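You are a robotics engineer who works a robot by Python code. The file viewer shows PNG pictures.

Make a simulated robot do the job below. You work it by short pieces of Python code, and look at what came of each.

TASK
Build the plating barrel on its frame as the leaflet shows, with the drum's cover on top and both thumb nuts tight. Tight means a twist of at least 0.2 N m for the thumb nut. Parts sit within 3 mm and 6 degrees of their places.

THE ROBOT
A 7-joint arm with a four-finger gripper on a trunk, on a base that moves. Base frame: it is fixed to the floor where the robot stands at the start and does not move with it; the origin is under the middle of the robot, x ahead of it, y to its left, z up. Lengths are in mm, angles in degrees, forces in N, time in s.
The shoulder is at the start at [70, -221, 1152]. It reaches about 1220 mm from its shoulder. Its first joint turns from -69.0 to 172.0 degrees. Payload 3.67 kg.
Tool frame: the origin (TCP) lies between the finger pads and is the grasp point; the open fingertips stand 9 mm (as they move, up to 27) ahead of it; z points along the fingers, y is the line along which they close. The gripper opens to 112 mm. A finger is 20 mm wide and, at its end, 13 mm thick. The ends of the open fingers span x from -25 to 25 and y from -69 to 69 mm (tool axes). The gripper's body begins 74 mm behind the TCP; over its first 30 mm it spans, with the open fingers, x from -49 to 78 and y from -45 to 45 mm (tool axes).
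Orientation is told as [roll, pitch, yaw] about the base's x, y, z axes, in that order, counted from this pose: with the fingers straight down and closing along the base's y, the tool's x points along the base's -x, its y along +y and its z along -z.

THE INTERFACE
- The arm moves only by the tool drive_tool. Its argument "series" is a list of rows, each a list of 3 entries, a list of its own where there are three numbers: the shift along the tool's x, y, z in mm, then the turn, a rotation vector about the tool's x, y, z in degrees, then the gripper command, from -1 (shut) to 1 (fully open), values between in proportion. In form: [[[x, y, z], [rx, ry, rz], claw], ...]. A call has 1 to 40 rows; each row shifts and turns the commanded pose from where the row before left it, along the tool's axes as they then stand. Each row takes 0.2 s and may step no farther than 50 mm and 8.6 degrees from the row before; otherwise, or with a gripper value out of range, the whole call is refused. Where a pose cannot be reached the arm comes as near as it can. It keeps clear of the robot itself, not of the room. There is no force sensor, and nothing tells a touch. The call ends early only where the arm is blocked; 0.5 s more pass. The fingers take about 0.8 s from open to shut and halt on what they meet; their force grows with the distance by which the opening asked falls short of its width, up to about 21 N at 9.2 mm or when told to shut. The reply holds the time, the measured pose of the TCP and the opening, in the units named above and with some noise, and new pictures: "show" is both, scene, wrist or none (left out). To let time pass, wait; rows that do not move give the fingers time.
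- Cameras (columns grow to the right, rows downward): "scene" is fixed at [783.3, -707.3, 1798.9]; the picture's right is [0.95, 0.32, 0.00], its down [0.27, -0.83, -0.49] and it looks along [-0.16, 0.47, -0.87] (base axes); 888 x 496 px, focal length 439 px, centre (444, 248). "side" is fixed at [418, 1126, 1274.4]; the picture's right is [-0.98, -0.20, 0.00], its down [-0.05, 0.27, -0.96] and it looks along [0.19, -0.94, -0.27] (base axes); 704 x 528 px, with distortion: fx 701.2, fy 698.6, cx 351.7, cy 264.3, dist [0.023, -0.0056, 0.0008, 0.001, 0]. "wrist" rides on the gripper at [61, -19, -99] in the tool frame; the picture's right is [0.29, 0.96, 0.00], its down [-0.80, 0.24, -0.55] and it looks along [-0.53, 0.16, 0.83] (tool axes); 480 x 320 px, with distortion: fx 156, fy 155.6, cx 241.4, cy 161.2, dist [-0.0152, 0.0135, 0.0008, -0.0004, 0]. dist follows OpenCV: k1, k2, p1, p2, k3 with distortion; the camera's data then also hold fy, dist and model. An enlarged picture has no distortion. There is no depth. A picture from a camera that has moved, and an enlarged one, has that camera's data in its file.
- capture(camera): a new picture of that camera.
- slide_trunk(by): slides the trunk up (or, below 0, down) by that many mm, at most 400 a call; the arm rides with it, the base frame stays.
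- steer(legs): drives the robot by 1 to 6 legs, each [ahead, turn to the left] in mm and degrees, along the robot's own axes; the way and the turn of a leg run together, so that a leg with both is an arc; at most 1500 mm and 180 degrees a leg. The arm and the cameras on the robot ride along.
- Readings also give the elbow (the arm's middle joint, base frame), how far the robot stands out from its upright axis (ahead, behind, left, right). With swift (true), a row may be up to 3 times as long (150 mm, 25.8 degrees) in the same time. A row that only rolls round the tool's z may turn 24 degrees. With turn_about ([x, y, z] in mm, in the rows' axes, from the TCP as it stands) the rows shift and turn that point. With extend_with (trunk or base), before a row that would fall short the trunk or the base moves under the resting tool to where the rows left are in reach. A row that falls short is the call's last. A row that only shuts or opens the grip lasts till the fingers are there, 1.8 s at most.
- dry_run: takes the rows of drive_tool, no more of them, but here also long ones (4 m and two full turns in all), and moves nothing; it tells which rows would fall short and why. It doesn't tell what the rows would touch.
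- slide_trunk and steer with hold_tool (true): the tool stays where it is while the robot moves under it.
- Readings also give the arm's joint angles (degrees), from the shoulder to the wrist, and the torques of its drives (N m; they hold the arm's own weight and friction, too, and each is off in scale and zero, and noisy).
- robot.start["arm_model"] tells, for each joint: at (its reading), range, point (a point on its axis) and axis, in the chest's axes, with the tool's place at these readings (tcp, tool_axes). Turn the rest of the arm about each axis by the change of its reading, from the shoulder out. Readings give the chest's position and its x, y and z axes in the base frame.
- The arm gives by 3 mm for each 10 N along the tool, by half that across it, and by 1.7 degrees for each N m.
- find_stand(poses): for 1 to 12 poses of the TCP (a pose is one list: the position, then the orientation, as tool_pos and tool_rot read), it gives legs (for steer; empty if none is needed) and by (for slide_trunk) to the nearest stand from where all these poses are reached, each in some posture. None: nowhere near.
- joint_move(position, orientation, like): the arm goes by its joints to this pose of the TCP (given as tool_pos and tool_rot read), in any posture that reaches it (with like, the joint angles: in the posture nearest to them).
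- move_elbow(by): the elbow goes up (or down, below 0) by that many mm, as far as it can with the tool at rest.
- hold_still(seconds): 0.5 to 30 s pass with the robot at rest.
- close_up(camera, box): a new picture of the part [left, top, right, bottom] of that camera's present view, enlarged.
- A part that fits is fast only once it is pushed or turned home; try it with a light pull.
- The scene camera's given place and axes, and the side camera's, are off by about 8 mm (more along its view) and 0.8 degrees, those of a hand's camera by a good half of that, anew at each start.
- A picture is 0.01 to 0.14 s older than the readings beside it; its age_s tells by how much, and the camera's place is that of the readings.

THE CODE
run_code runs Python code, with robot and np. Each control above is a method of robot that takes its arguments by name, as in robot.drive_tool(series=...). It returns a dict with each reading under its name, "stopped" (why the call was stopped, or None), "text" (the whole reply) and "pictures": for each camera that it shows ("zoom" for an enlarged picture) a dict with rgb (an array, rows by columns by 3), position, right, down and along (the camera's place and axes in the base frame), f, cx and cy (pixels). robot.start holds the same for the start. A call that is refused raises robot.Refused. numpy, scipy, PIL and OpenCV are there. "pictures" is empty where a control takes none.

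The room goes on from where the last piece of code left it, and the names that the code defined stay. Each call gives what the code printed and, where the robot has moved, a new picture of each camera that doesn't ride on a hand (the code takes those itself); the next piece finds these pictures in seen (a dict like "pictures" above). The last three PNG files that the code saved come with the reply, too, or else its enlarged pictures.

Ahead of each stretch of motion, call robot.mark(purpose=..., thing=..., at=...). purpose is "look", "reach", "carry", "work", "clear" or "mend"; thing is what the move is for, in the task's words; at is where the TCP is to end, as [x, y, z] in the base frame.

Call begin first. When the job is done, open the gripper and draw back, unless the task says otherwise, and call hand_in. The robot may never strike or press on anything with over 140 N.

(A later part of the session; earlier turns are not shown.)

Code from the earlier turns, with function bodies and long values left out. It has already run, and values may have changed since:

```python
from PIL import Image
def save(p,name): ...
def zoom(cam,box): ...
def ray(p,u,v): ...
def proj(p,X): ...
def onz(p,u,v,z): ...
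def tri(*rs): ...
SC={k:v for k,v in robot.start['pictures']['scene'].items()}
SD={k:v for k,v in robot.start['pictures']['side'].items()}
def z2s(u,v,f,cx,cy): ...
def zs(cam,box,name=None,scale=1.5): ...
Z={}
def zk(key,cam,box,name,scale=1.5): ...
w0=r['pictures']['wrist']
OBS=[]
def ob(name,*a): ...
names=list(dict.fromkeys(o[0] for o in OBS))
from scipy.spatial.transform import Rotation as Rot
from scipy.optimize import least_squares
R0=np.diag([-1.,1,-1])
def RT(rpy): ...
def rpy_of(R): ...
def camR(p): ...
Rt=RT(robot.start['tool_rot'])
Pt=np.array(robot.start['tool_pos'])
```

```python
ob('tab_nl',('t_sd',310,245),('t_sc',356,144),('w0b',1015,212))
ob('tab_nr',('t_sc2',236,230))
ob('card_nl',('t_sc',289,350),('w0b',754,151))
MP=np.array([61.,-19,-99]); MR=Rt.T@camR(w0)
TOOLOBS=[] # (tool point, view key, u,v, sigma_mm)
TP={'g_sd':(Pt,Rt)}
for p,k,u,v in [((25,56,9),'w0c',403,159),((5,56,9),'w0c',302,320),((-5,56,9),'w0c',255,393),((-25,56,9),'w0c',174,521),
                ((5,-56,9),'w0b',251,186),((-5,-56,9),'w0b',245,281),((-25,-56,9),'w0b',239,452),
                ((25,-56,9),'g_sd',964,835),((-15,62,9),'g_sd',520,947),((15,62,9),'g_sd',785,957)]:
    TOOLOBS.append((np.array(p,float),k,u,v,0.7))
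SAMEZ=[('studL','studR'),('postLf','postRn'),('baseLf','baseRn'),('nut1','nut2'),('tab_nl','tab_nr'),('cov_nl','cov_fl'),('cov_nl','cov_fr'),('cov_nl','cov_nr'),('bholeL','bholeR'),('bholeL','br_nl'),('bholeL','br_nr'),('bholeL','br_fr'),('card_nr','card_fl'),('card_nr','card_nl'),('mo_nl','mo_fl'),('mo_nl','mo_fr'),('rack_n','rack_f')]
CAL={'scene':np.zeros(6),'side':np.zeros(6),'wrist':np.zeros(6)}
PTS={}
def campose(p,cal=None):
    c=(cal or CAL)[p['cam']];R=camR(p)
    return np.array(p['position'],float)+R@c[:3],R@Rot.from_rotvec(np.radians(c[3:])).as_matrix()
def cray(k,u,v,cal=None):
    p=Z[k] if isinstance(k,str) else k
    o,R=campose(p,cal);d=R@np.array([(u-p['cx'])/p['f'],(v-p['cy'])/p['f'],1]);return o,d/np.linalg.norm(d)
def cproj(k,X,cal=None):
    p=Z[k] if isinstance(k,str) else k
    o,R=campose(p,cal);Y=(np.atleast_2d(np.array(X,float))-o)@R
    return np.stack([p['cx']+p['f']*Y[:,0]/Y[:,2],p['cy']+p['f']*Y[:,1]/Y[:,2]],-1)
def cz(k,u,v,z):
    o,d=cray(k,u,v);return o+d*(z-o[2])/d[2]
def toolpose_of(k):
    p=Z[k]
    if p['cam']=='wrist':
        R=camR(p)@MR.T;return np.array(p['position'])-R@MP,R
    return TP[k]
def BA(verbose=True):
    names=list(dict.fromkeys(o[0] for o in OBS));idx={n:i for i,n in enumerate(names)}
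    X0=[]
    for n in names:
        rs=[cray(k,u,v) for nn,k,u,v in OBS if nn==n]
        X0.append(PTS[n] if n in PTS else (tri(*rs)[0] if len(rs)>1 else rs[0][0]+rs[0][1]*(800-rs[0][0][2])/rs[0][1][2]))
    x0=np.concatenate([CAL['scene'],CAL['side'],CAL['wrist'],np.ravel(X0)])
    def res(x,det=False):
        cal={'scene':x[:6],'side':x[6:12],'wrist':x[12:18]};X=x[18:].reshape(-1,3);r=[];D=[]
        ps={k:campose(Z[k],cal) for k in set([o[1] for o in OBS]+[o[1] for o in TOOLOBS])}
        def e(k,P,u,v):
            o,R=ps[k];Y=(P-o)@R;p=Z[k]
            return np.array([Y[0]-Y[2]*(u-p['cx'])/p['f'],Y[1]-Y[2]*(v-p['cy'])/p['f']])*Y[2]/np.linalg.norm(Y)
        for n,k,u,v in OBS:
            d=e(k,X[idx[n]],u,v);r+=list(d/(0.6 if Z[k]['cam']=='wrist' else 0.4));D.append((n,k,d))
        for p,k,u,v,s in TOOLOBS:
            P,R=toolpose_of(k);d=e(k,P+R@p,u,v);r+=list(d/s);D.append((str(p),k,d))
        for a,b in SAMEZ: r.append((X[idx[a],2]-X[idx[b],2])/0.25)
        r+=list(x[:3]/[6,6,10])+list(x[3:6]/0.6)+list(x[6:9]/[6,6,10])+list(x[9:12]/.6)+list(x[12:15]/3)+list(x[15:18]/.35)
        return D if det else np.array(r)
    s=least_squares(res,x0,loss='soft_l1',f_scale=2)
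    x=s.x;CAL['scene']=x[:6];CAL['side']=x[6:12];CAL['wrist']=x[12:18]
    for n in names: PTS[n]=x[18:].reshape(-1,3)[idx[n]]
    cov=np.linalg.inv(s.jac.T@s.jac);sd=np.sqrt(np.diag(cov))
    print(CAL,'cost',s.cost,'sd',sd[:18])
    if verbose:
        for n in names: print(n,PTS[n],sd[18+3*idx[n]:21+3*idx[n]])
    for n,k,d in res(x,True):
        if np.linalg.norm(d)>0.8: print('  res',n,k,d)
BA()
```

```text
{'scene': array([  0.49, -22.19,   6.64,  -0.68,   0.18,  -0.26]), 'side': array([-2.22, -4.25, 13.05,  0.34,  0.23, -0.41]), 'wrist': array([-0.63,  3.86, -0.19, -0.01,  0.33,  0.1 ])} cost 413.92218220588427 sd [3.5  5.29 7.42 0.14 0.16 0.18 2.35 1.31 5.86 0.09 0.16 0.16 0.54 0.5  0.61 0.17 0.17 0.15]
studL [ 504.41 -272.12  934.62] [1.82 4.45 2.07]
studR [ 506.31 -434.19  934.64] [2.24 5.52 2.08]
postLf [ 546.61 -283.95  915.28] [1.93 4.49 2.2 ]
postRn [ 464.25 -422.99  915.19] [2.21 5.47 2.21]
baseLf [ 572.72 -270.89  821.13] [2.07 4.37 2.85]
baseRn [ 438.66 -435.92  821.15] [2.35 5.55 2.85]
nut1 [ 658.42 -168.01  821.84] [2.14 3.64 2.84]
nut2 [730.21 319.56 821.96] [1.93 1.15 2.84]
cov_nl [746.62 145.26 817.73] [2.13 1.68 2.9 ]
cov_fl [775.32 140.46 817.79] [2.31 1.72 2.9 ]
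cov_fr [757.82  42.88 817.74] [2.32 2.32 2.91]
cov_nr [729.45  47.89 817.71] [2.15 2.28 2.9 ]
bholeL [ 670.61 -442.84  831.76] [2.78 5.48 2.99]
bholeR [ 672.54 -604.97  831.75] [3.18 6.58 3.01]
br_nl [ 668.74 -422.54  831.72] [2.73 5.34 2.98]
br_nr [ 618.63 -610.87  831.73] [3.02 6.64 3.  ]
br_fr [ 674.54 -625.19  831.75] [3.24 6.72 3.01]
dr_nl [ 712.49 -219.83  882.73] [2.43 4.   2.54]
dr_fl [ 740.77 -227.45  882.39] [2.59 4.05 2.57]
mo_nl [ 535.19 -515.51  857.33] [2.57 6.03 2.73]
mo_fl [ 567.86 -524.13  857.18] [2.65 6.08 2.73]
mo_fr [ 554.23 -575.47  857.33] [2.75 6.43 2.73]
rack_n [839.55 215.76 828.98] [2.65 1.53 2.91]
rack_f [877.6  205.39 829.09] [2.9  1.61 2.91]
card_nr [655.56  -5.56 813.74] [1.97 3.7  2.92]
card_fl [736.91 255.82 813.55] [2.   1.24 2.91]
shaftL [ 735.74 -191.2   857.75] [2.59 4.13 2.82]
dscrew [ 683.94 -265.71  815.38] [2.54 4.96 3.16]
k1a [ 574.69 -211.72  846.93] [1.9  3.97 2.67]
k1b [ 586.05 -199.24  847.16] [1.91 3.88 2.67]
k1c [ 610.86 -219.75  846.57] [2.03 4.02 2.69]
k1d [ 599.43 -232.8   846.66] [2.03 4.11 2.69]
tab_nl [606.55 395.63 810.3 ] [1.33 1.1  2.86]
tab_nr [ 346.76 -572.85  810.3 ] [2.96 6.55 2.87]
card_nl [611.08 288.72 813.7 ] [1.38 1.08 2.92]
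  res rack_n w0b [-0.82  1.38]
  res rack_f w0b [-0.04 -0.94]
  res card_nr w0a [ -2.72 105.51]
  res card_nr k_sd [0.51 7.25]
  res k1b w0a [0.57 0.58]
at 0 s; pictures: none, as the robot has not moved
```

```python
OBS[:]=[o for o in OBS if not(o[0]=='card_nr' and o[1]=='k_sd')]
PTS.pop('card_nr')
BA()
zk('w2_sc','scene',[555,285,635,330],'a.png',1.5)
zk('ls_sd','side',[180,140,340,310],'b.png',2)
zk('ls_sc','scene',[500,90,760,340],'c.png',1.5)
```

```text
{'scene': array([  0.49, -12.28, -10.96,  -0.72,   0.14,  -0.32]), 'side': array([-2.43, -2.25,  0.16,  0.34,  0.16, -0.5 ]), 'wrist': array([-0.24,  4.11, -0.45,  0.1 ,  0.18,  0.03])} cost 21.60479161903698 sd [3.49 4.83 6.97 0.13 0.16 0.17 2.35 1.29 5.47 0.08 0.16 0.15 0.52 0.49 0.6  0.16 0.16 0.15]
studL [ 505.11 -282.81  930.55] [1.84 4.13 1.91]
studR [ 507.26 -447.49  930.59] [2.26 5.12 1.93]
postLf [ 548.01 -294.75  910.88] [1.94 4.17 2.04]
postRn [ 464.47 -436.18  910.82] [2.23 5.08 2.04]
baseLf [ 574.48 -281.46  815.1 ] [2.07 4.07 2.64]
baseRn [ 438.41 -449.41  815.16] [2.37 5.17 2.64]
nut1 [ 661.44 -176.72  815.48] [2.11 3.4  2.63]
nut2 [733.75 319.04 815.54] [1.85 1.12 2.63]
cov_nl [750.66 141.98 811.22] [2.05 1.6  2.68]
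cov_fl [779.85 137.15 811.26] [2.22 1.65 2.69]
cov_fr [762.23  37.83 811.25] [2.23 2.19 2.69]
cov_nr [733.38  42.85 811.23] [2.08 2.15 2.68]
bholeL [ 674.24 -456.05  825.83] [2.76 5.1  2.77]
bholeR [ 676.42 -620.86  825.82] [3.16 6.13 2.79]
br_nl [ 672.3  -435.42  825.77] [2.7  4.97 2.76]
br_nr [ 621.62 -626.95  825.81] [3.02 6.18 2.77]
br_fr [ 678.49 -641.42  825.81] [3.21 6.26 2.79]
dr_nl [ 716.51 -229.27  877.53] [2.38 3.72 2.35]
dr_fl [ 745.27 -236.97  877.16] [2.52 3.77 2.38]
mo_nl [ 536.67 -530.13  851.96] [2.58 5.61 2.52]
mo_fl [ 569.9  -538.84  851.8 ] [2.66 5.65 2.53]
mo_fr [ 556.12 -591.04  851.97] [2.77 5.98 2.53]
rack_n [845.09 213.77 822.53] [2.52 1.5  2.7 ]
rack_f [883.76 203.3  822.63] [2.75 1.57 2.71]
card_nr [535.58   0.85 806.45] [1.59 2.26 2.7 ]
card_fl [740.69 254.36 806.46] [1.93 1.21 2.69]
shaftL [ 740.15 -200.26  852.03] [2.52 3.89 2.63]
dscrew [ 687.63 -276.68  808.83] [2.5  4.67 2.94]
k1a [ 576.39 -221.3   841.23] [1.91 3.7  2.46]
k1b [ 587.93 -208.58  841.45] [1.91 3.62 2.47]
k1c [ 613.17 -229.4   840.84] [2.03 3.74 2.49]
k1d [ 601.57 -242.69  840.96] [2.02 3.83 2.48]
tab_nl [608.   396.05 803.63] [1.32 1.07 2.66]
tab_nr [ 345.01 -588.65  803.63] [2.97 6.11 2.68]
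card_nl [612.75 287.98 806.45] [1.37 1.06 2.7 ]
  res rack_n w0b [-0.94  1.73]
  res k1b w0a [0.47 0.73]
w2_sc 7254.299999999999 -1830.3500000000001 -611.45 (1332, 744)
ls_sd 4314.4 1268.5 767.7 (1408, 1050)
ls_sc 1305.75 112.75 470.5 (1332, 744)
at 0 s; pictures: a.png, b.png, c.png
```

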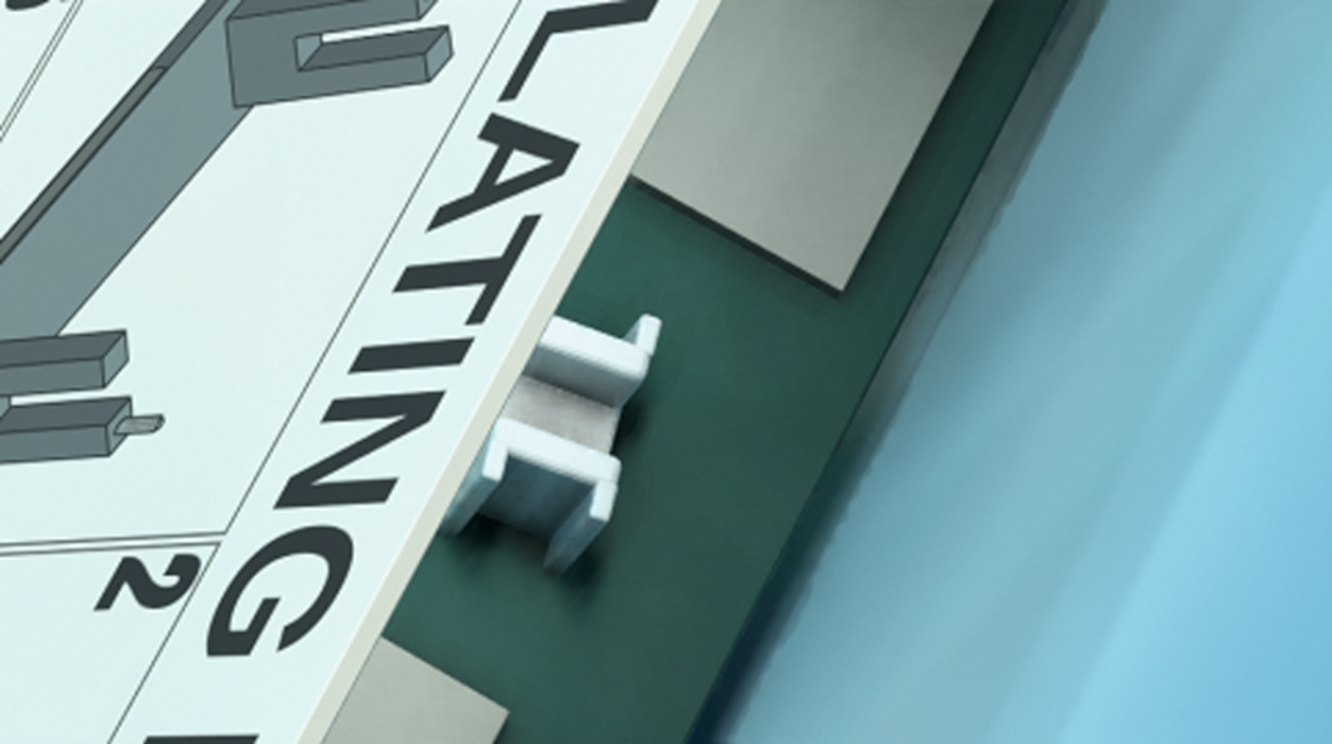

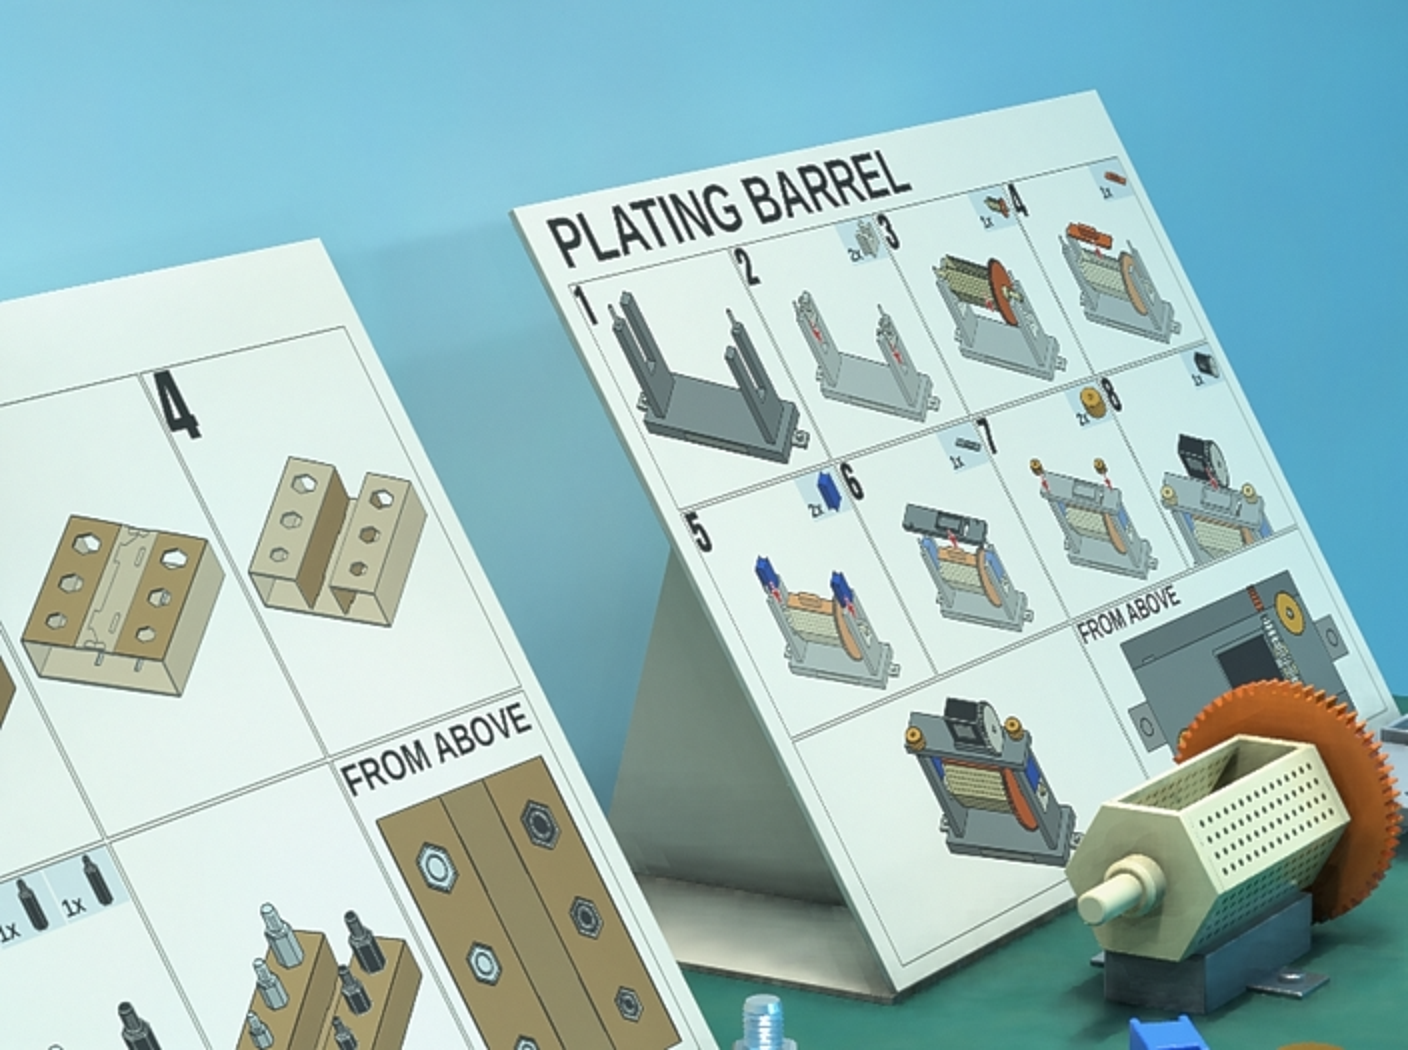

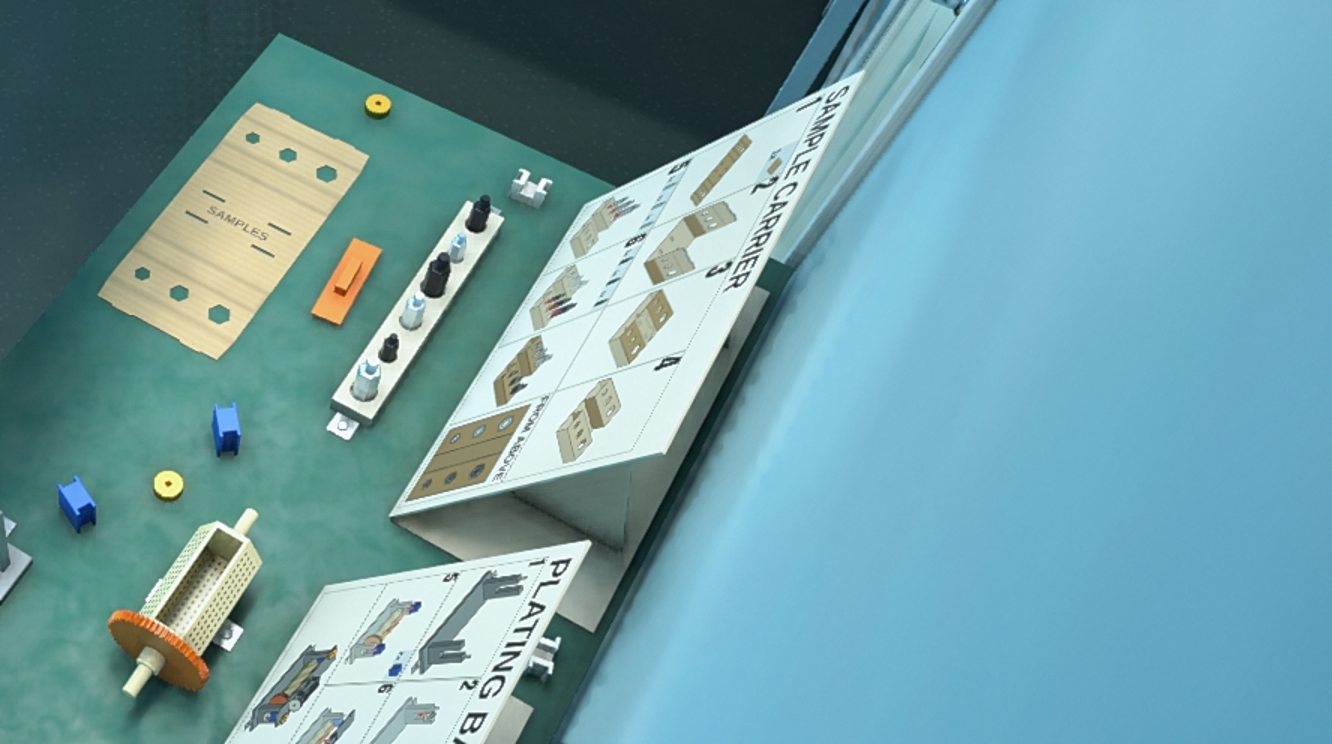

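```python
def ctri(*a): return tri(*[cray(*x) for x in a])
ZT=PTS['tab_nl'][2]
e=PTS['tab_nl']-PTS['tab_nr'];ta=np.degrees(np.arctan2(e[1],e[0]))-90;print('table ang',ta)
def Rz(a): return Rot.from_euler('z',a,degrees=True).as_matrix()
T=lambda X: Rz(-ta)@np.array(X)
for n,a in dict(PBtopL=[('ls_sc',589,541),('ls_sd',517,209)],SCtopR=[('ls_sc',665,453),('ls_sd',319,238)],PBbotL=[('ls_sc',325,585),('ls_sd',899,985)]).items():
    X,e=ctri(*a);print(n,X,T(X),e)
for n,k,u,v,z in [('SCfoot_farR','w2_sc',842,290,ZT+3),('PBfoot_farL','w2_sc',509,711,ZT+3),('SCbotR','ls_sc',390,518,ZT+5),('tab far edge','w2_sc',690,740,ZT),('tab far edge','w2_sc',1060,5,ZT),('SCbotL','ls_sc',585,204,ZT+5),('SCtopL','ls_sc',864,71,1060)]:
    X=cz(k,u,v,z);print(n,X,T(X))
# bearing 1
B1=dict(nl=[('w_sc',880,449),('w_sd',306,285)],fl=[('w_sc',1021,504),('w_sd',114,247)],fr=[('w_sc',995,553),('w_sd',188,203)],nr=[('w_sc',850,498),('w_sd',377,239)])
for n,a in B1.items():
    X,e=ctri(*a);print(n,X,T(X),e)
for u,v in [(823,570),(961,629)]: print(cz('w_sc',u,v,ZT))
for u,v in [(124,395),(314,434),(386,386)]: print(cz('w_sd',u,v,ZT))
for u,v in [(661,318),(607,521),(482,475)]: X=cz('w2_sc',u,v,ZT+22);print('b2',X,T(X))
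for u,v in [(560,573),(446,533)]: X=cz('w2_sc',u,v,ZT);print('b2 bot',X,T(X))
```

```text
table ang -14.952997434004047
PBtopL [ 956.63 -263.1  1067.7 ] [ 992.12   -7.36 1067.7 ] [0.5441920940315867, 0.5441920940319146]
SCtopR [ 994.07 -182.79 1067.99] [1007.57   79.9  1067.99] [0.7574822013939899, 0.757482201394045]
PBbotL [ 813.8  -224.72  812.44] [844.23  -7.13 812.44] [0.06020949518882423, 0.06020949518865111]
SCfoot_farR [1034.9  -192.36  806.63] [1049.49   81.18  806.63]
PBfoot_farL [ 999.08 -273.05  806.63] [1035.71   -6.02  806.63]
SCbotR [ 851.6  -143.65  808.63] [859.83  80.95 808.63]
tab far edge [1025.29 -267.71  803.63] [1059.65    5.91  803.63]
tab far edge [1060.16 -133.59  803.63] [1058.73  144.48  803.63]
SCbotL [957.58 260.62 808.63] [857.91 498.88 808.63]
SCtopL [1103.41  228.61 1060.  ] [1007.06  505.58 1060.  ]
nl [886.68 264.82 828.83] [788.32 484.64 828.83] [0.33071650532337754, 0.3307165053235054]
fl [919.38 259.38 828.9 ] [821.32 487.82 828.9 ] [0.18914312903337396, 0.18914312903361022]
fr [916.12 243.32 829.07] [822.32 471.46 829.07] [0.035484035400728794, 0.03548403540074483]
nr [883.16 248.66 828.99] [789.1  468.12 828.99] [0.0292648577398337, 0.029264857739671968]
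[883.81 250.28 803.63]
[916.03 243.37 803.63]
[921.36 256.85 803.63]
[888.02 262.56 803.63]
[884.84 245.82 803.63]
b2 [1005.79 -214.83  825.63] [1027.16   51.97  825.63]
b2 [1003.47 -248.41  825.63] [1033.59   18.93  825.63]
b2 [ 985.25 -247.23  825.63] [1015.68   15.36  825.63]
b2 bot [1003.2  -248.51  803.63] [1033.36   18.76  803.63]
b2 bot [ 986.32 -247.75  803.63] [1016.84   15.14  803.63]
at 0 s; pictures: none, as the robot has not moved
```

```python
zk('g2_sd','side',[300,0,540,180],'a.png',2)
zk('g_sc','scene',[300,0,480,100],'b.png',1.5)
zk('wall_sd','side',[0,250,240,430],'c.png',2)
```

```text
g2_sd 4084.0 307.9 1541.9 (1408, 1050)
g_sc 3246.8999999999996 1065.85 1835.5 (1332, 744)
wall_sd 4080.4 2047.9 84.1 (1408, 1050)
at 0 s; pictures: a.png, b.png, c.png
```

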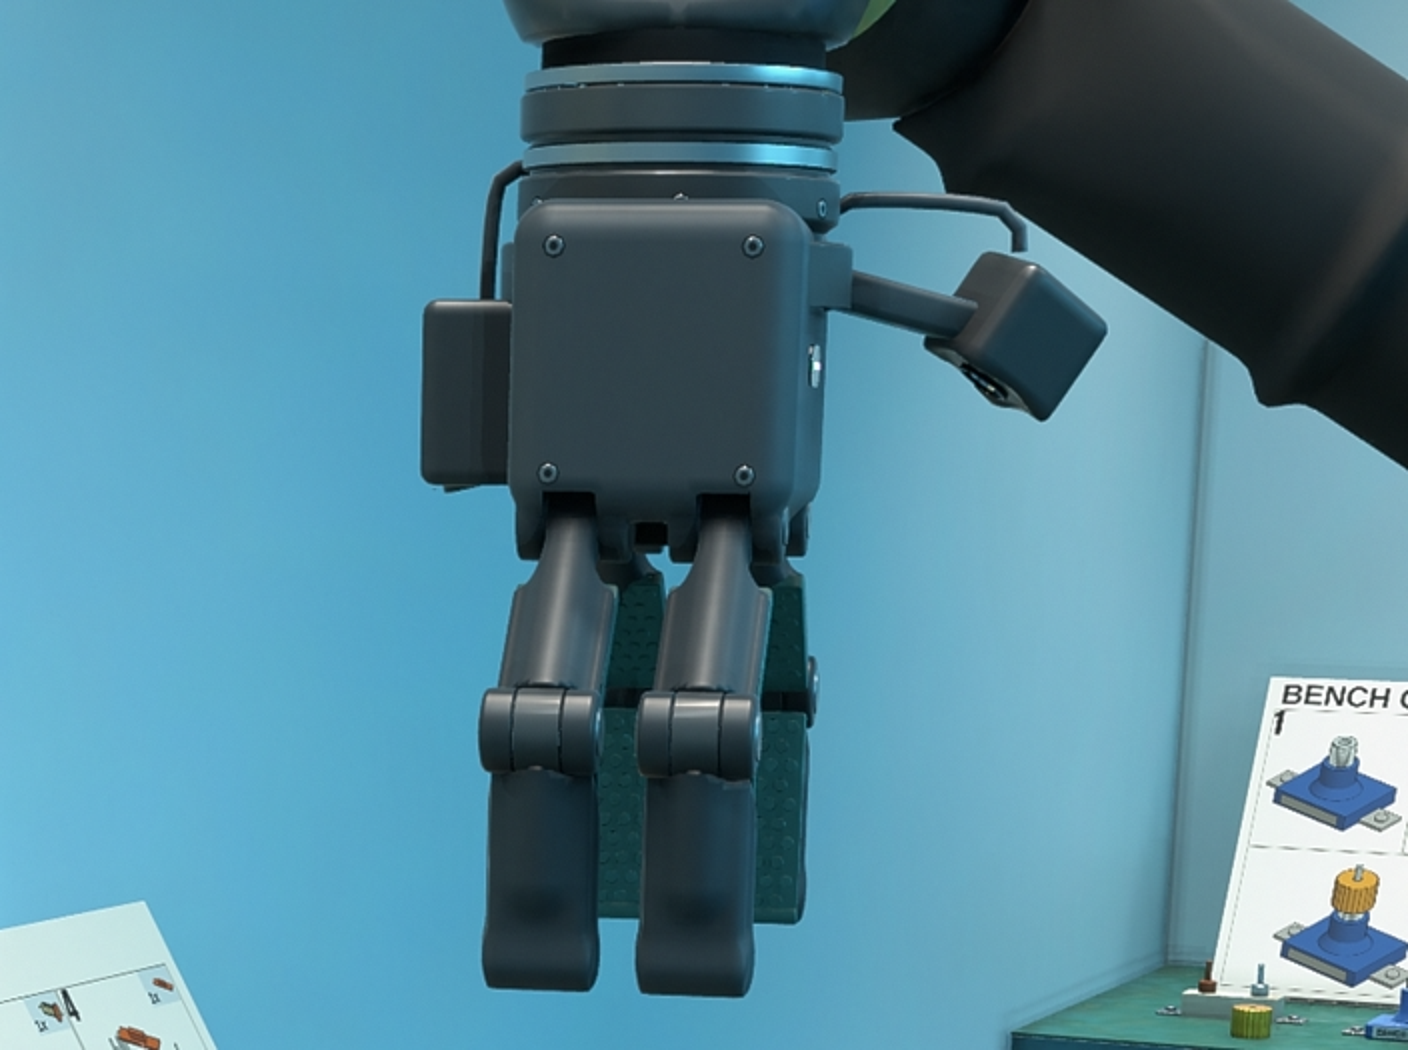

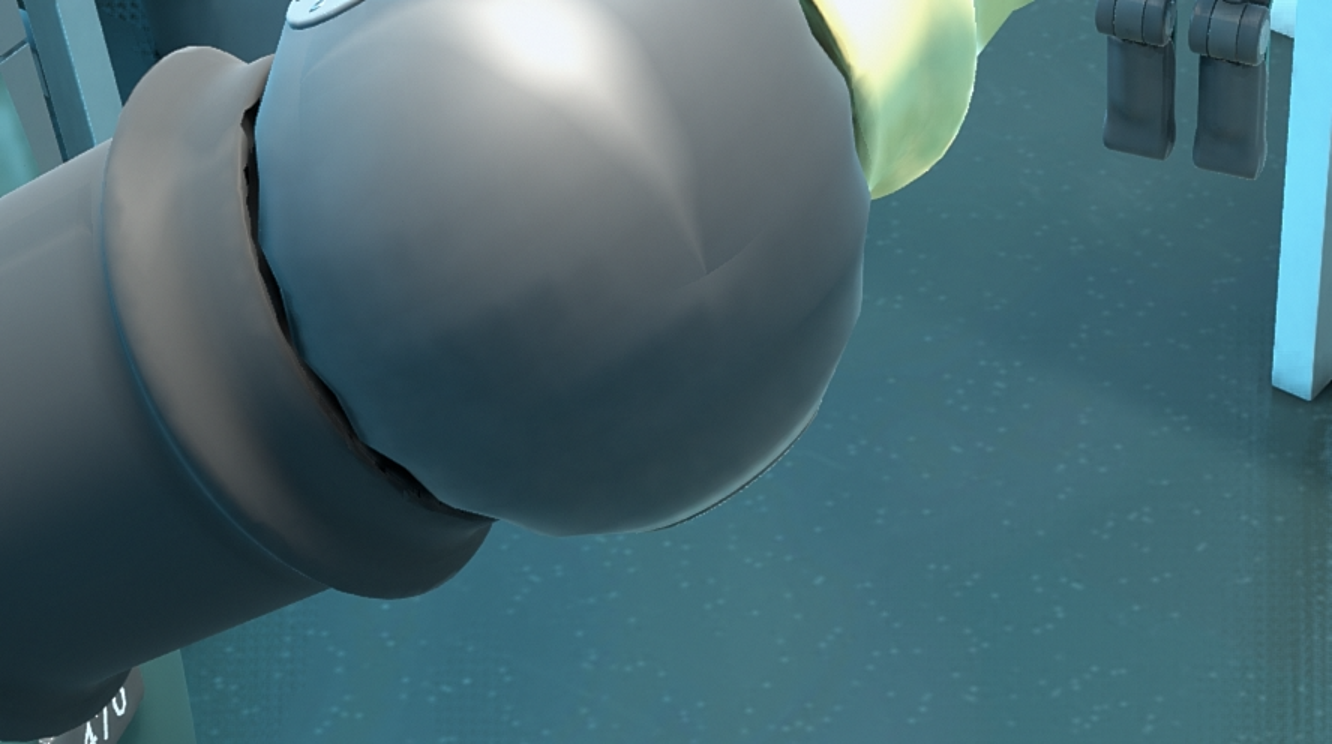

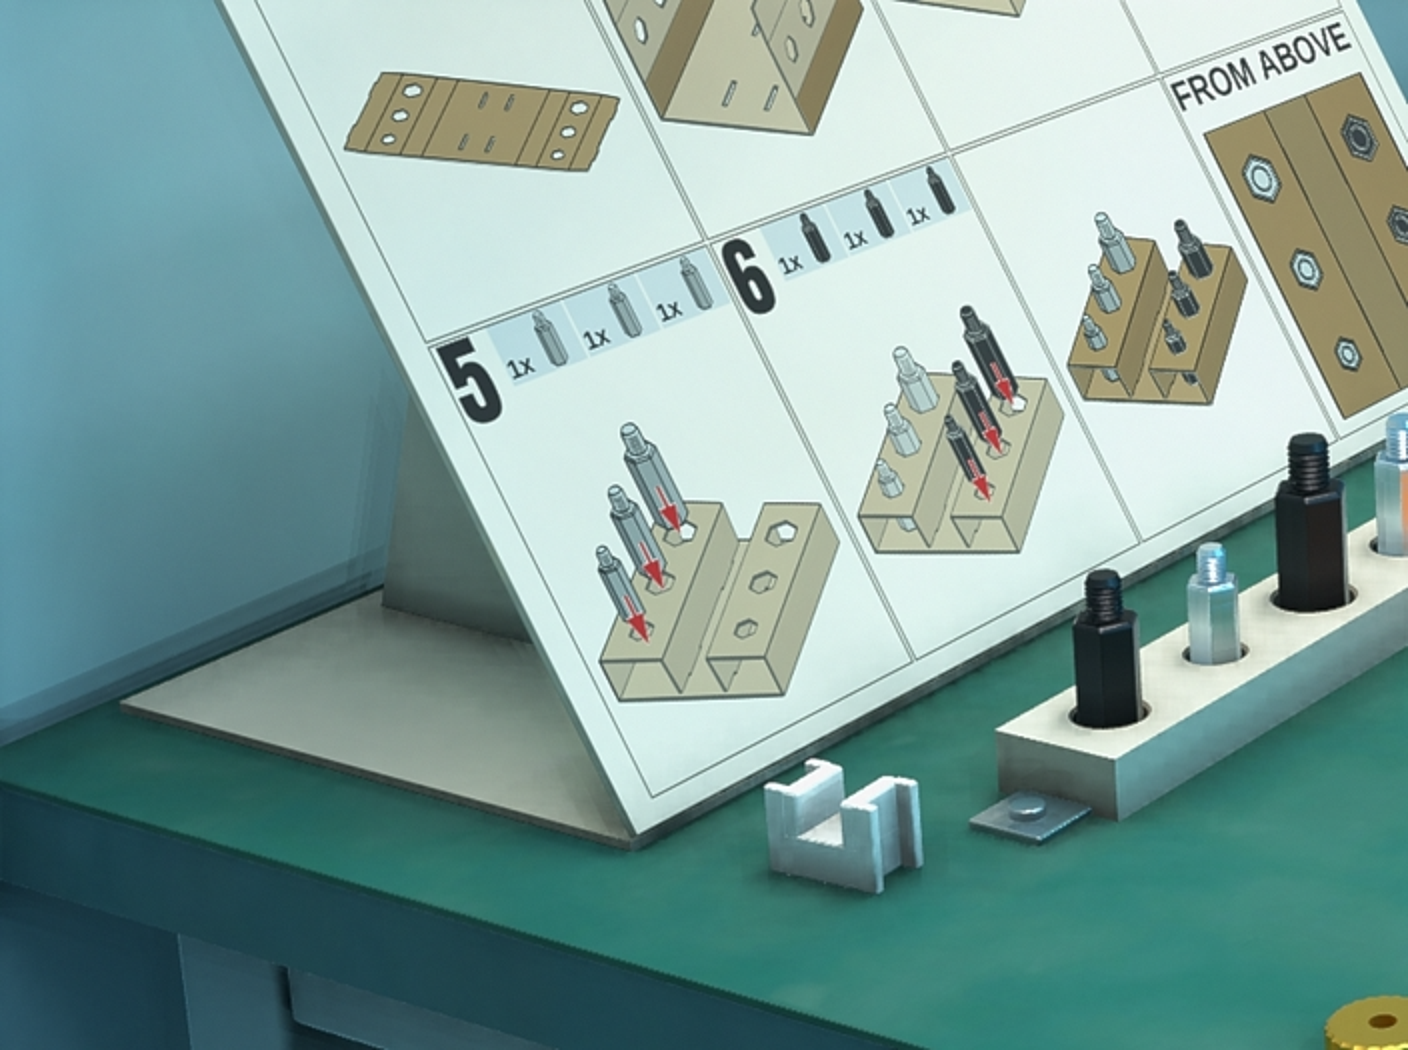

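```python
def plane_tool(k,u,v,axis,val,pose=None):
    P,R=pose or toolpose_of(k);o,d=cray(k,u,v);o=R.T@(o-P);d=R.T@d
    return o+d*(val-o[axis])/d[axis]
TP['g2_sd']=TP['g_sd'];TP['g_sc']=TP['g_sd']
for n,u,v,y in [('box lo',422,484,0),('box hi',424,300,0),('body L',511,400,35),('body R',826,400,-35),('body top',660,200,38),('screw1',547,472,40),('screw2',744,475,40),('screw3',553,245,40),('cam lens',985,383,-19),('cam r',1108,328,-19),('cam lo',1045,421,-19),('cam hi',1000,252,-19),('flange L',521,110,0),('flange R',845,110,0),('ball L',503,0,0),('ball R',893,0,0),('knuckle',785,530,22),('fknuckle',640,735,66)]:
    print(n,plane_tool('g2_sd',u,v,1,y))
z=zoom('wrist',[0,0,480,320]);z['cam']='wrist';Z['w0f']=z;print(z['f'],z['cx'],z['cy'])
Image.fromarray(z['rgb']).resize((1440,960),Image.BICUBIC).save('a.png')
wf=dict(w0);wf['cam']='wrist';Z['w0raw']=wf
for n,u,v in [('pinL',483,598),('pinR',1090,715),('edgeL',300,650),('edgeL2',0,910),('edgeR',1200,770),('edgeR2',1360,960),('bottom',780,650)]:
    print(n,[plane_tool('w0raw',(u+.5)/3-.5,(v+.5)/3-.5,0,x) for x in (26,30)])
for u,v in [(820,485),(1180,665)]: print('floor-wall',T(cz('w0b',u,v,0)))
for u,v in [(0,437),(150,505)]: print('floor-wall',T(cz('w0c',u,v,0)))
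zk('wl_sc','scene',[640,0,840,160],'b.png',1.5)
```

```text
box lo [-50.41   0.   -84.32]
box hi [ -50.62    0.   -120.13]
body L [ -27.2   35.  -100.7]
body R [  27.97  -35.   -101.68]
body top [   0.84   38.   -137.27]
screw1 [-19.14  40.   -87.39]
screw2 [ 18.76  40.   -87.27]
screw3 [ -19.04   40.   -129.06]
cam lens [  60.92  -19.   -105.13]
cam r [  84.61  -19.   -115.86]
cam lo [ 73.24 -19.   -97.86]
cam hi [  62.55  -19.   -130.29]
flange L [ -31.77    0.   -156.18]
flange R [  32.02    0.   -155.89]
ball L [ -35.83    0.   -176.67]
ball R [  40.36    0.   -175.97]
knuckle [ 25.43  22.   -76.79]
fknuckle [  3.45  66.   -39.93]
155.6 240.7 161.3
pinL [array([ 26.  , -28.42, -76.04]), array([ 30.  , -27.15, -79.25])]
pinR [array([ 26.  ,  28.7 , -75.94]), array([ 30.  ,  22.8 , -79.16])]
edgeL [array([ 26.  , -36.84, -82.67]), array([ 30.  , -34.52, -85.05])]
edgeL2 [array([ 26.  , -38.98, -95.42]), array([ 30.  , -36.39, -96.2 ])]
edgeR [array([ 26.  ,  38.22, -79.73]), array([ 30.  ,  31.13, -82.48])]
edgeR2 [array([ 26.  ,  39.1 , -92.51]), array([ 30.  ,  31.9 , -93.66])]
bottom [array([ 26.  ,  -3.61, -75.45]), array([ 30.  ,  -5.46, -78.73])]
floor-wall [1082.76  826.75    0.  ]
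floor-wall [1074.87 1403.04    0.  ]
floor-wall [1085.98 1157.92    0.  ]
floor-wall [1073.07 1405.59    0.  ]
wl_sc 2040.3000000000002 -710.1500000000001 1153.4499999999998 (1332, 744)
at 0 s; pictures: a.png, b.png
```

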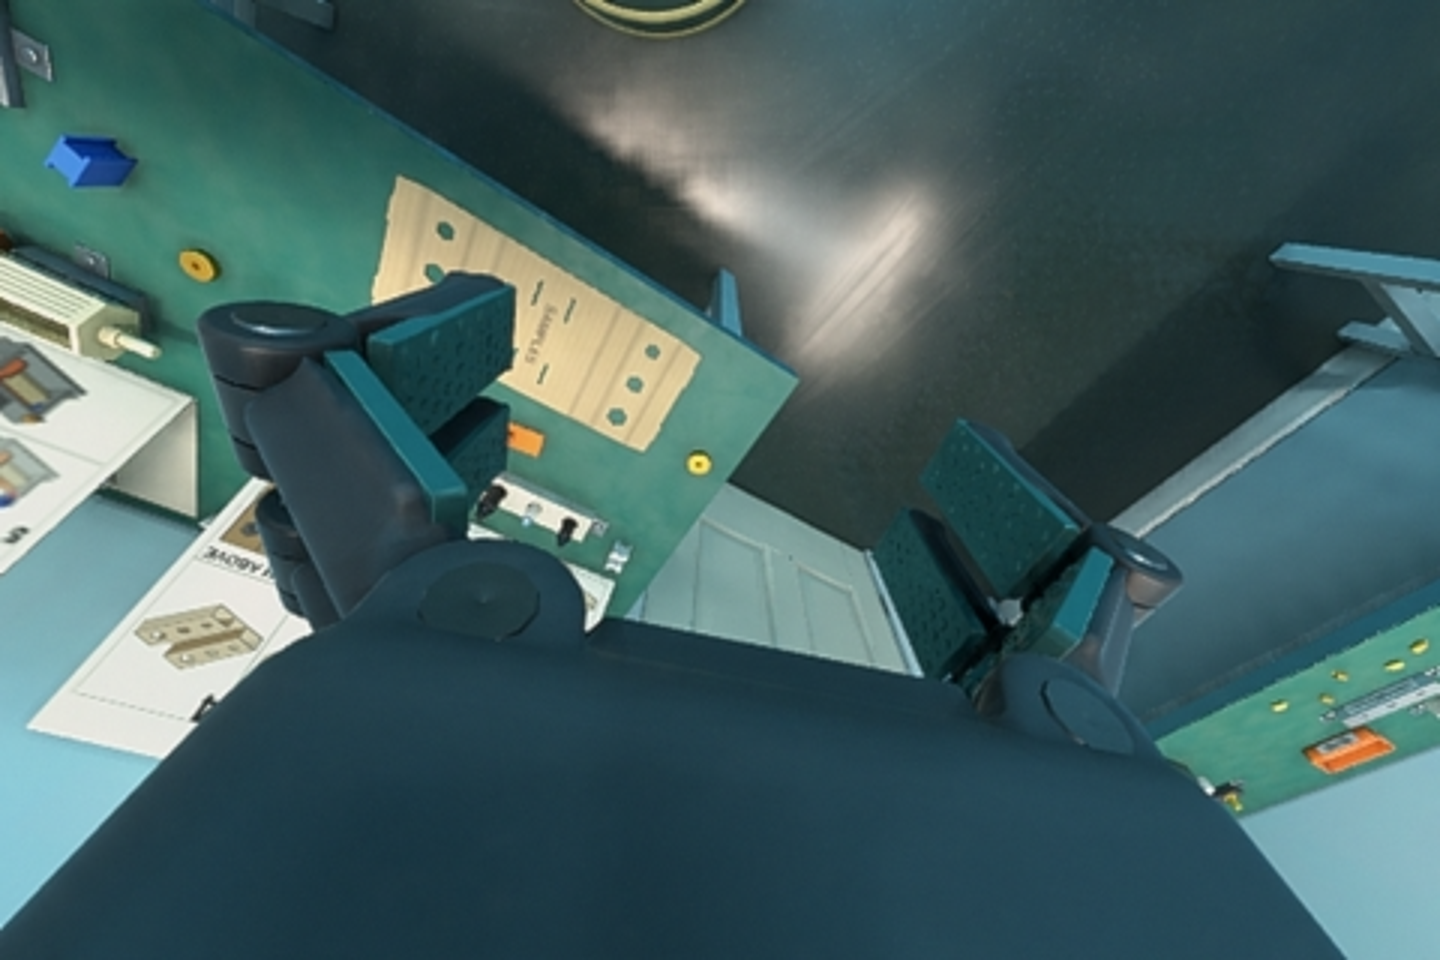

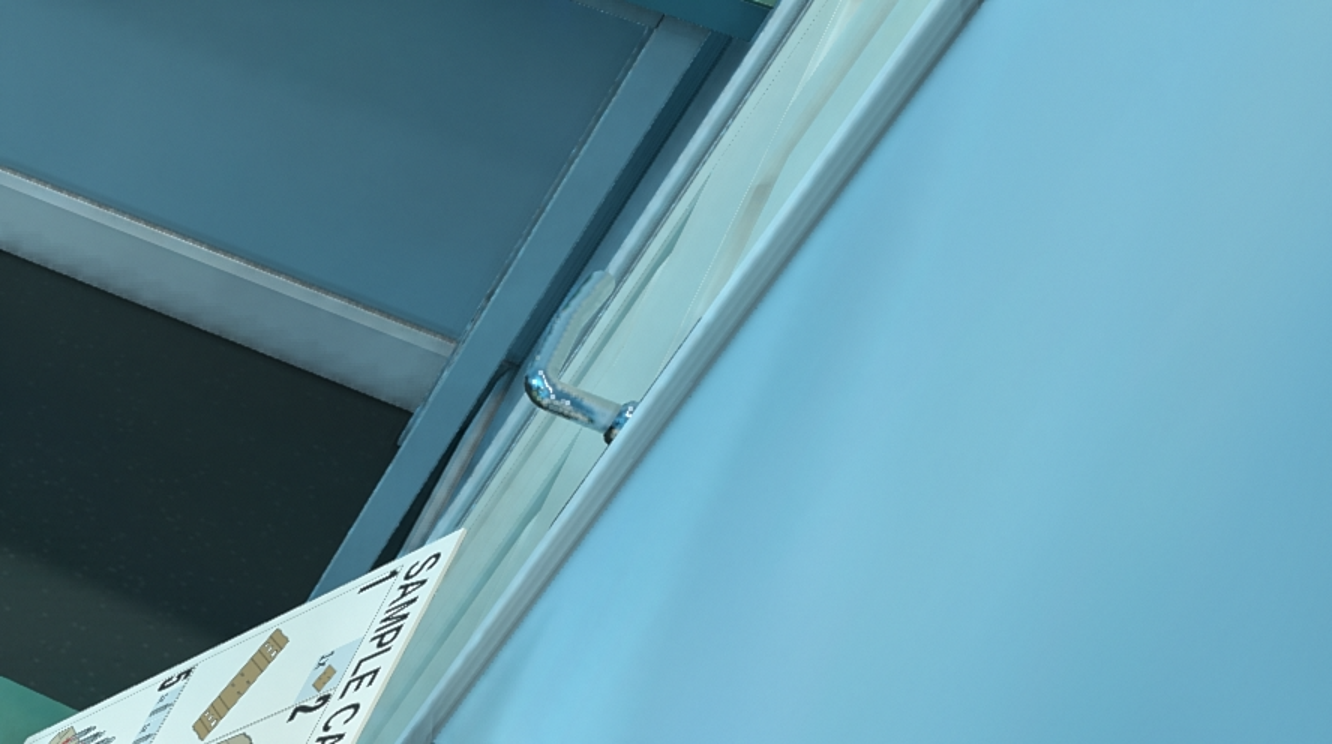

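```python
FC=(PTS['studL']+PTS['studR']+PTS['postLf']+PTS['postRn'])/4;FC[2]=0;FA=ta
F=lambda X: Rz(-FA)@(np.array(X)-FC)
def plane_f(k,u,v,axis,val,C=None,A=None):
    C=FC if C is None else C;A=FA if A is None else A
    o,d=cray(k,u,v);o=Rz(-A)@(o-C);d=Rz(-A)@d;return o+d*(val-o[axis])/d[axis]
print(FC,[F(PTS[n]) for n in ('studL','studR','postLf','postRn','baseLf','baseRn')])
zp=PTS['postLf'][2]
for u,v in [(893,266),(968,309),(936,349),(863,303),(694,200),(765,246),(797,207)]: print('L top',plane_f('fr_sc1',u,v,2,zp-.5))
for u,v in [(316,233),(351,191),(425,238),(391,283),(603,357),(567,403),(492,353)]: print('R top',plane_f('fr_sc2',u,v,2,zp-.5))
for u,v in [(388,378),(497,382),(624,403),(731,413),(477,712),(608,730),(372,872),(471,886),(603,906),(709,921)]: print('L face',plane_f('fr_sd',u,v,1,85.7))
for u,v in [(761,505),(882,519),(898,223),(993,232),(680,197),(776,205)]: print('R face',plane_f('fr_sd',u,v,1,-72.7))
zk_=PTS['k1a'][2]
for k,pts in [('k1',[(209,463),(222,460),(233,477),(288,448),(281,428),(291,423),(379,555),(367,560),(355,542),(297,571),(308,593),(296,599)]),('k2',[(908,104),(922,102),(926,123),(988,118),(987,98),(1001,97),(1026,239),(1013,241),(1009,220),(944,226),(946,247),(932,248)])]:
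    P=np.array([cz('k_sc',u,v,zk_) for u,v in pts]);c=P.mean(0);e=(P[6]-P[5])+(P[11]-P[0])+(P[7]-P[4])+(P[10]-P[1]);a=np.degrees(np.arctan2(e[1],e[0]))
    print(k,c,a);print(((P-c)@Rz(a))[:,:2].T)
```

```text
[ 506.21 -365.31    0.  ] [array([-22.35,  79.42, 930.55]), array([ 22.21, -79.13, 930.59]), array([ 22.18,  78.95, 910.88]), array([-22.04, -79.25, 910.82]), array([ 44.32,  98.62, 815.1 ]), array([-43.81, -98.75, 815.16])]
L top [ 12.59  84.44 910.38]
L top [ 31.55  84.96 910.38]
L top [ 31.49  73.74 910.38]
L top [ 12.55  73.96 910.38]
L top [-31.55  73.82 910.38]
L top [-12.51  73.36 910.38]
L top [-12.51  84.52 910.38]
R top [-31.49 -84.69 910.38]
R top [-31.48 -74.02 910.38]
R top [-12.92 -73.58 910.38]
R top [-12.44 -84.57 910.38]
R top [ 31.76 -73.5  910.38]
R top [ 31.82 -84.73 910.38]
R top [ 13.24 -84.85 910.38]
L face [ 31.66  85.7  909.39]
L face [ 10.97  85.7  911.2 ]
L face [-12.94  85.7  910.31]
L face [-32.77  85.7  910.96]
L face [ 12.33  85.7  849.49]
L face [-12.59  85.7  849.68]
L face [ 31.38  85.7  816.25]
L face [ 12.19  85.7  816.5 ]
L face [-13.09  85.7  816.58]
L face [-33.11  85.7  816.84]
R face [ 11.85 -72.7  849.62]
R face [-12.92 -72.7  850.01]
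R face [-13.03 -72.7  909.65]
R face [-32.05 -72.7  910.04]
R face [ 31.4  -72.7  909.82]
R face [ 11.74 -72.7  910.43]
k1 [ 594.76 -225.64  841.23] -40.82063326495131
[[-16.75 -16.07 -11.84 -11.98 -16.4  -16.38  16.48  16.25  11.82  11.61  16.66  16.62]
 [ -8.88  -6.44  -6.44   5.63   6.62   8.8    9.03   6.55   6.52  -5.93  -6.45  -9.01]]
k2 [ 694.23 -113.29  841.23] -65.35505552522768
[[-16.46 -16.64 -11.78 -11.67 -16.25 -16.2   16.26  16.45  11.7   11.75  16.45  16.4 ]
 [ -9.2   -6.4   -6.31   5.94   6.43   9.2    9.17   6.6    6.54  -6.21  -6.51  -9.23]]
at 0 s; pictures: none, as the robot has not moved
```

```python
from scipy.spatial.transform import Slerp
from scipy.interpolate import CubicSpline, PchipInterpolator
CMD={'P':np.array([514.5,280.4,1179.5]),'R':RT([0,0,0]),'w':112.}
LOG=[]
def claw(w): return float(np.clip(w/56-1,-1,1))
def plan(wps,v=42,vr=7.5,vend=None,acc=14,blend=40,start=None):
    """wps: list of (pos, R or rpy or None, opening or None[, speed cap for the leg]); rounded corners, eased ends"""
    s0=start or CMD
    P=[s0['P']];R=[s0['R']];W=[s0['w']];V=[]
    for wp in wps:
        P.append(np.array(wp[0],float));r=wp[1]
        R.append(R[-1] if r is None else (np.array(r) if np.ndim(r)==2 else RT(r)))
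        W.append(W[-1] if wp[2] is None else wp[2]);V.append(wp[3] if len(wp)>3 else v)
    ang=[np.degrees(Rot.from_matrix(R[i].T@R[i+1]).magnitude()) for i in range(len(wps))]
    L=[max(np.linalg.norm(P[i+1]-P[i]),ang[i]*v/vr,1e-3) for i in range(len(wps))]
    S=np.concatenate([[0],np.cumsum(L)]);sl=Slerp(S,Rot.from_matrix(R));PP=np.array(P)
    def lin(s): return np.array([np.interp(s,S,PP[:,j]) for j in range(3)]),sl(np.clip(s,0,S[-1]))
    def pose(s):
        for i in range(1,len(wps)):
            b=min(blend,L[i-1]*.45,L[i]*.45)
            if abs(s-S[i])<b:
                t=(s-S[i]+b)/(2*b);(pa,ra),(pb,rb),(pc,rc)=lin(S[i]-b),lin(S[i]),lin(S[i]+b)
                rv=(1-t)**2*(rb.inv()*ra).as_rotvec()+t*t*(rb.inv()*rc).as_rotvec()
                return (1-t)**2*pa+2*t*(1-t)*pb+t*t*pc,(rb*Rot.from_rotvec(rv)).as_matrix()
        p,r=lin(s);return p,r.as_matrix()
    ss=np.linspace(0,S[-1],1500);ds=ss[1]
    vm=np.array([V[min(np.searchsorted(S,s,'right')-1,len(V)-1)] for s in ss],float)
    vm[0]=min(vm[0],acc/2);vm[-1]=min(vm[-1],vend or acc/3)
    for i in range(1,len(ss)): vm[i]=min(vm[i],np.sqrt(vm[i-1]**2+2*acc*ds))
    for i in range(len(ss)-2,-1,-1): vm[i]=min(vm[i],np.sqrt(vm[i+1]**2+2*acc*ds))
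    tt=np.concatenate([[0],np.cumsum(ds/(.5*(vm[1:]+vm[:-1])))]);n=max(1,int(np.ceil(tt[-1])))
    out=[]
    for s in np.interp(np.arange(1,n+1)*tt[-1]/n,tt,ss):
        p,r=pose(s);out.append((p,r,float(np.interp(s,S,W))))
    return out
def rows_of(poses,start=None):
    s0=start or CMD;p0,r0=s0['P'],s0['R'];rows=[]
    for p,r,w in poses:
        rows.append([(r0.T@(p-p0)).tolist(),np.degrees(Rot.from_matrix(r0.T@r).as_rotvec()).tolist(),claw(w)]);p0,r0=p,r
    return rows
LAST={}
def report(r):
    LAST.clear();LAST.update(r)
    w=robot.capture(camera='wrist')['pictures']['wrist'];w['cam']='wrist';LAST['w']=w
    Rw=camR(w)@MR.T;Pw=np.array(w['position'])-Rw@MP
    LAST['P']=Pw;LAST['R']=Rw
    LOG.append(dict(t=r['time'],cP=CMD['P'].copy(),cR=CMD['R'].copy(),P=np.array(r['tool_pos']),rot=np.array(r['tool_rot']),Pw=Pw,Rw=Rw,q=r['joint angles'],tq=r['joint torques'],op=r['opening']))
    print('t',r['time'],'stopped',r['stopped'],'| cmd',CMD['P'],rpy_of(CMD['R']),CMD['w']);print('  read',r['tool_pos'],r['tool_rot'],'open',r['opening'],'| by cam',Pw,rpy_of(Rw))
    print('  q',r['joint angles'],'tq',r['joint torques'],'elbow',r['elbow'],'chest',r['chest position'])
def run(poses,**kw):
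    for i in range(0,len(poses),40):
        part=poses[i:i+40];r=robot.drive_tool(series=rows_of(part),**kw)
        CMD['P'],CMD['R'],CMD['w']=part[-1]
        if r['stopped']: print(r['text']);break
    report(r);return r
def dry(poses):
    r=robot.dry_run(series=rows_of(poses[:40]));print(len(poses),'rows;',r['text'])
def grip(w,n=1): return [(CMD['P'].copy(),CMD['R'].copy(),w)]*n
B1C=np.array([901.3,254.0,0]);B1A=-9.6
ps=plan([([B1C[0]-15,B1C[1],960],[0,0,B1A],42),([B1C[0],B1C[1],882],None,42)],blend=60)
dry(ps)
```

```text
15 rows; every row is in reach
at 0 s; pictures: scene, side
```

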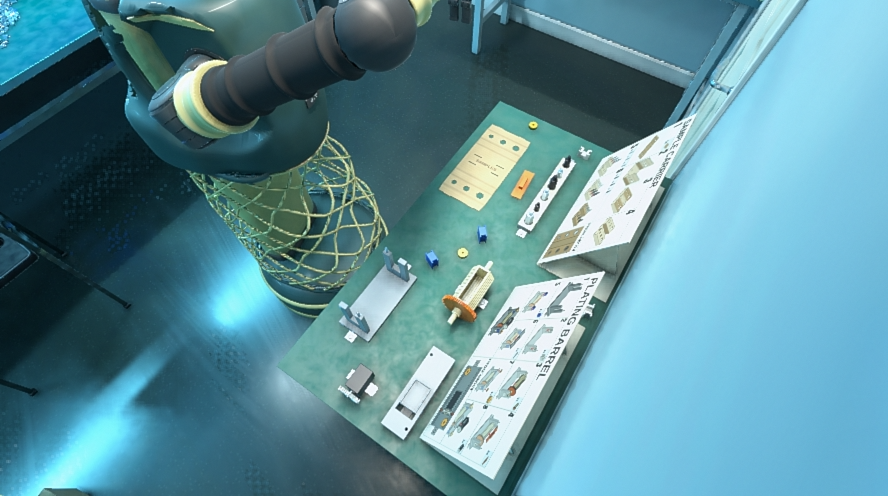

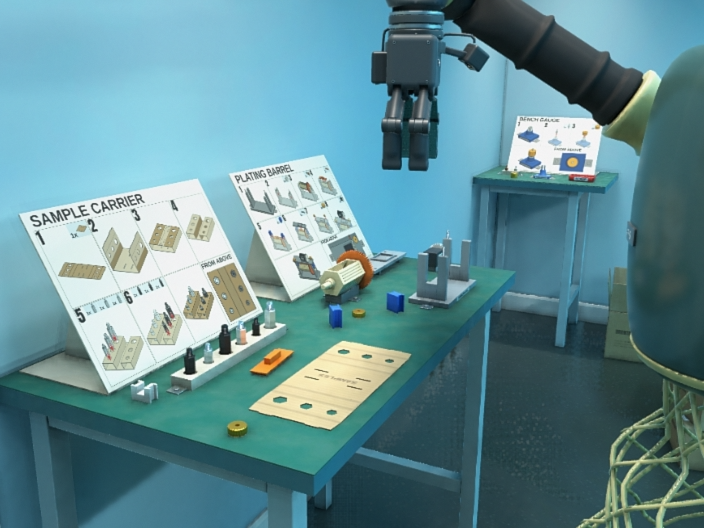

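```python
robot.mark(purpose='reach',thing='first bearing',at=[901,254,833])
r=run(ps)
def wz(key,Xc,half,name,scale=2.5):
    w=LAST['w'];w['cam']='wrist';u,v=cproj(w,Xc)[0]
    hw=half;hh=half*2/3
    u=np.clip(u,hw,480-hw);v=np.clip(v,hh,320-hh)
    return zk(key,'wrist',[u-hw,v-hh,u+hw,v+hh],name,scale)
SC['cam']='scene';SD['cam']='side'
def fz(key,cam,Xc,half,name,scale=None):
    p=SC if cam=='scene' else SD;Wd,Ht=(888,496) if cam=='scene' else (704,528)
    u,v=cproj(p,Xc)[0];hw=half;hh=half*Ht/Wd
    u=np.clip(u,hw,Wd-hw);v=np.clip(v,hh,Ht-hh)
    z=zk(key,cam,[u-hw,v-hh,u+hw,v+hh],name,scale or (1.5 if cam=='scene' else 2));TP[key]=(LAST['P'].copy(),LAST['R'].copy());return z
wz('w1a',LAST['P']+[0,0,-45],70,'a.png')
fz('g1_sd','side',LAST['P']+[0,0,30],135,'b.png')
fz('g1_sc','scene',LAST['P']+[0,0,40],80,'c.png')
```

```text
t 3.5 stopped None | cmd [901.3 254.  882. ] [ 0.   0.  -9.6] 42.0
  read [901.4, 252.9, 881.7] [0.2, -0.1, -9.4] open 41.8 | by cam [901.51 254.58 882.  ] [ 0.23 -0.03 -9.48]
  q [93.8, -10.1, 72.1, 43.1, 106.2, 80.0, -119.3] tq [56.96, 3.36, 12.98, -4.51, 0.22, 0.23, 0.15] elbow [575.3, -97.0, 1176.5] chest [-0.5, 0.6, 1152.7]
w1a 1330.5 603.75 664.75 (1200, 800)
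g1_sd 3635.0 1798.3 179.1 (1408, 1050)
g1_sc 3627.1499999999996 -582.05 1372.4499999999998 (1332, 744)
at 4 s; pictures: scene, side, a.png, b.png, c.png
```

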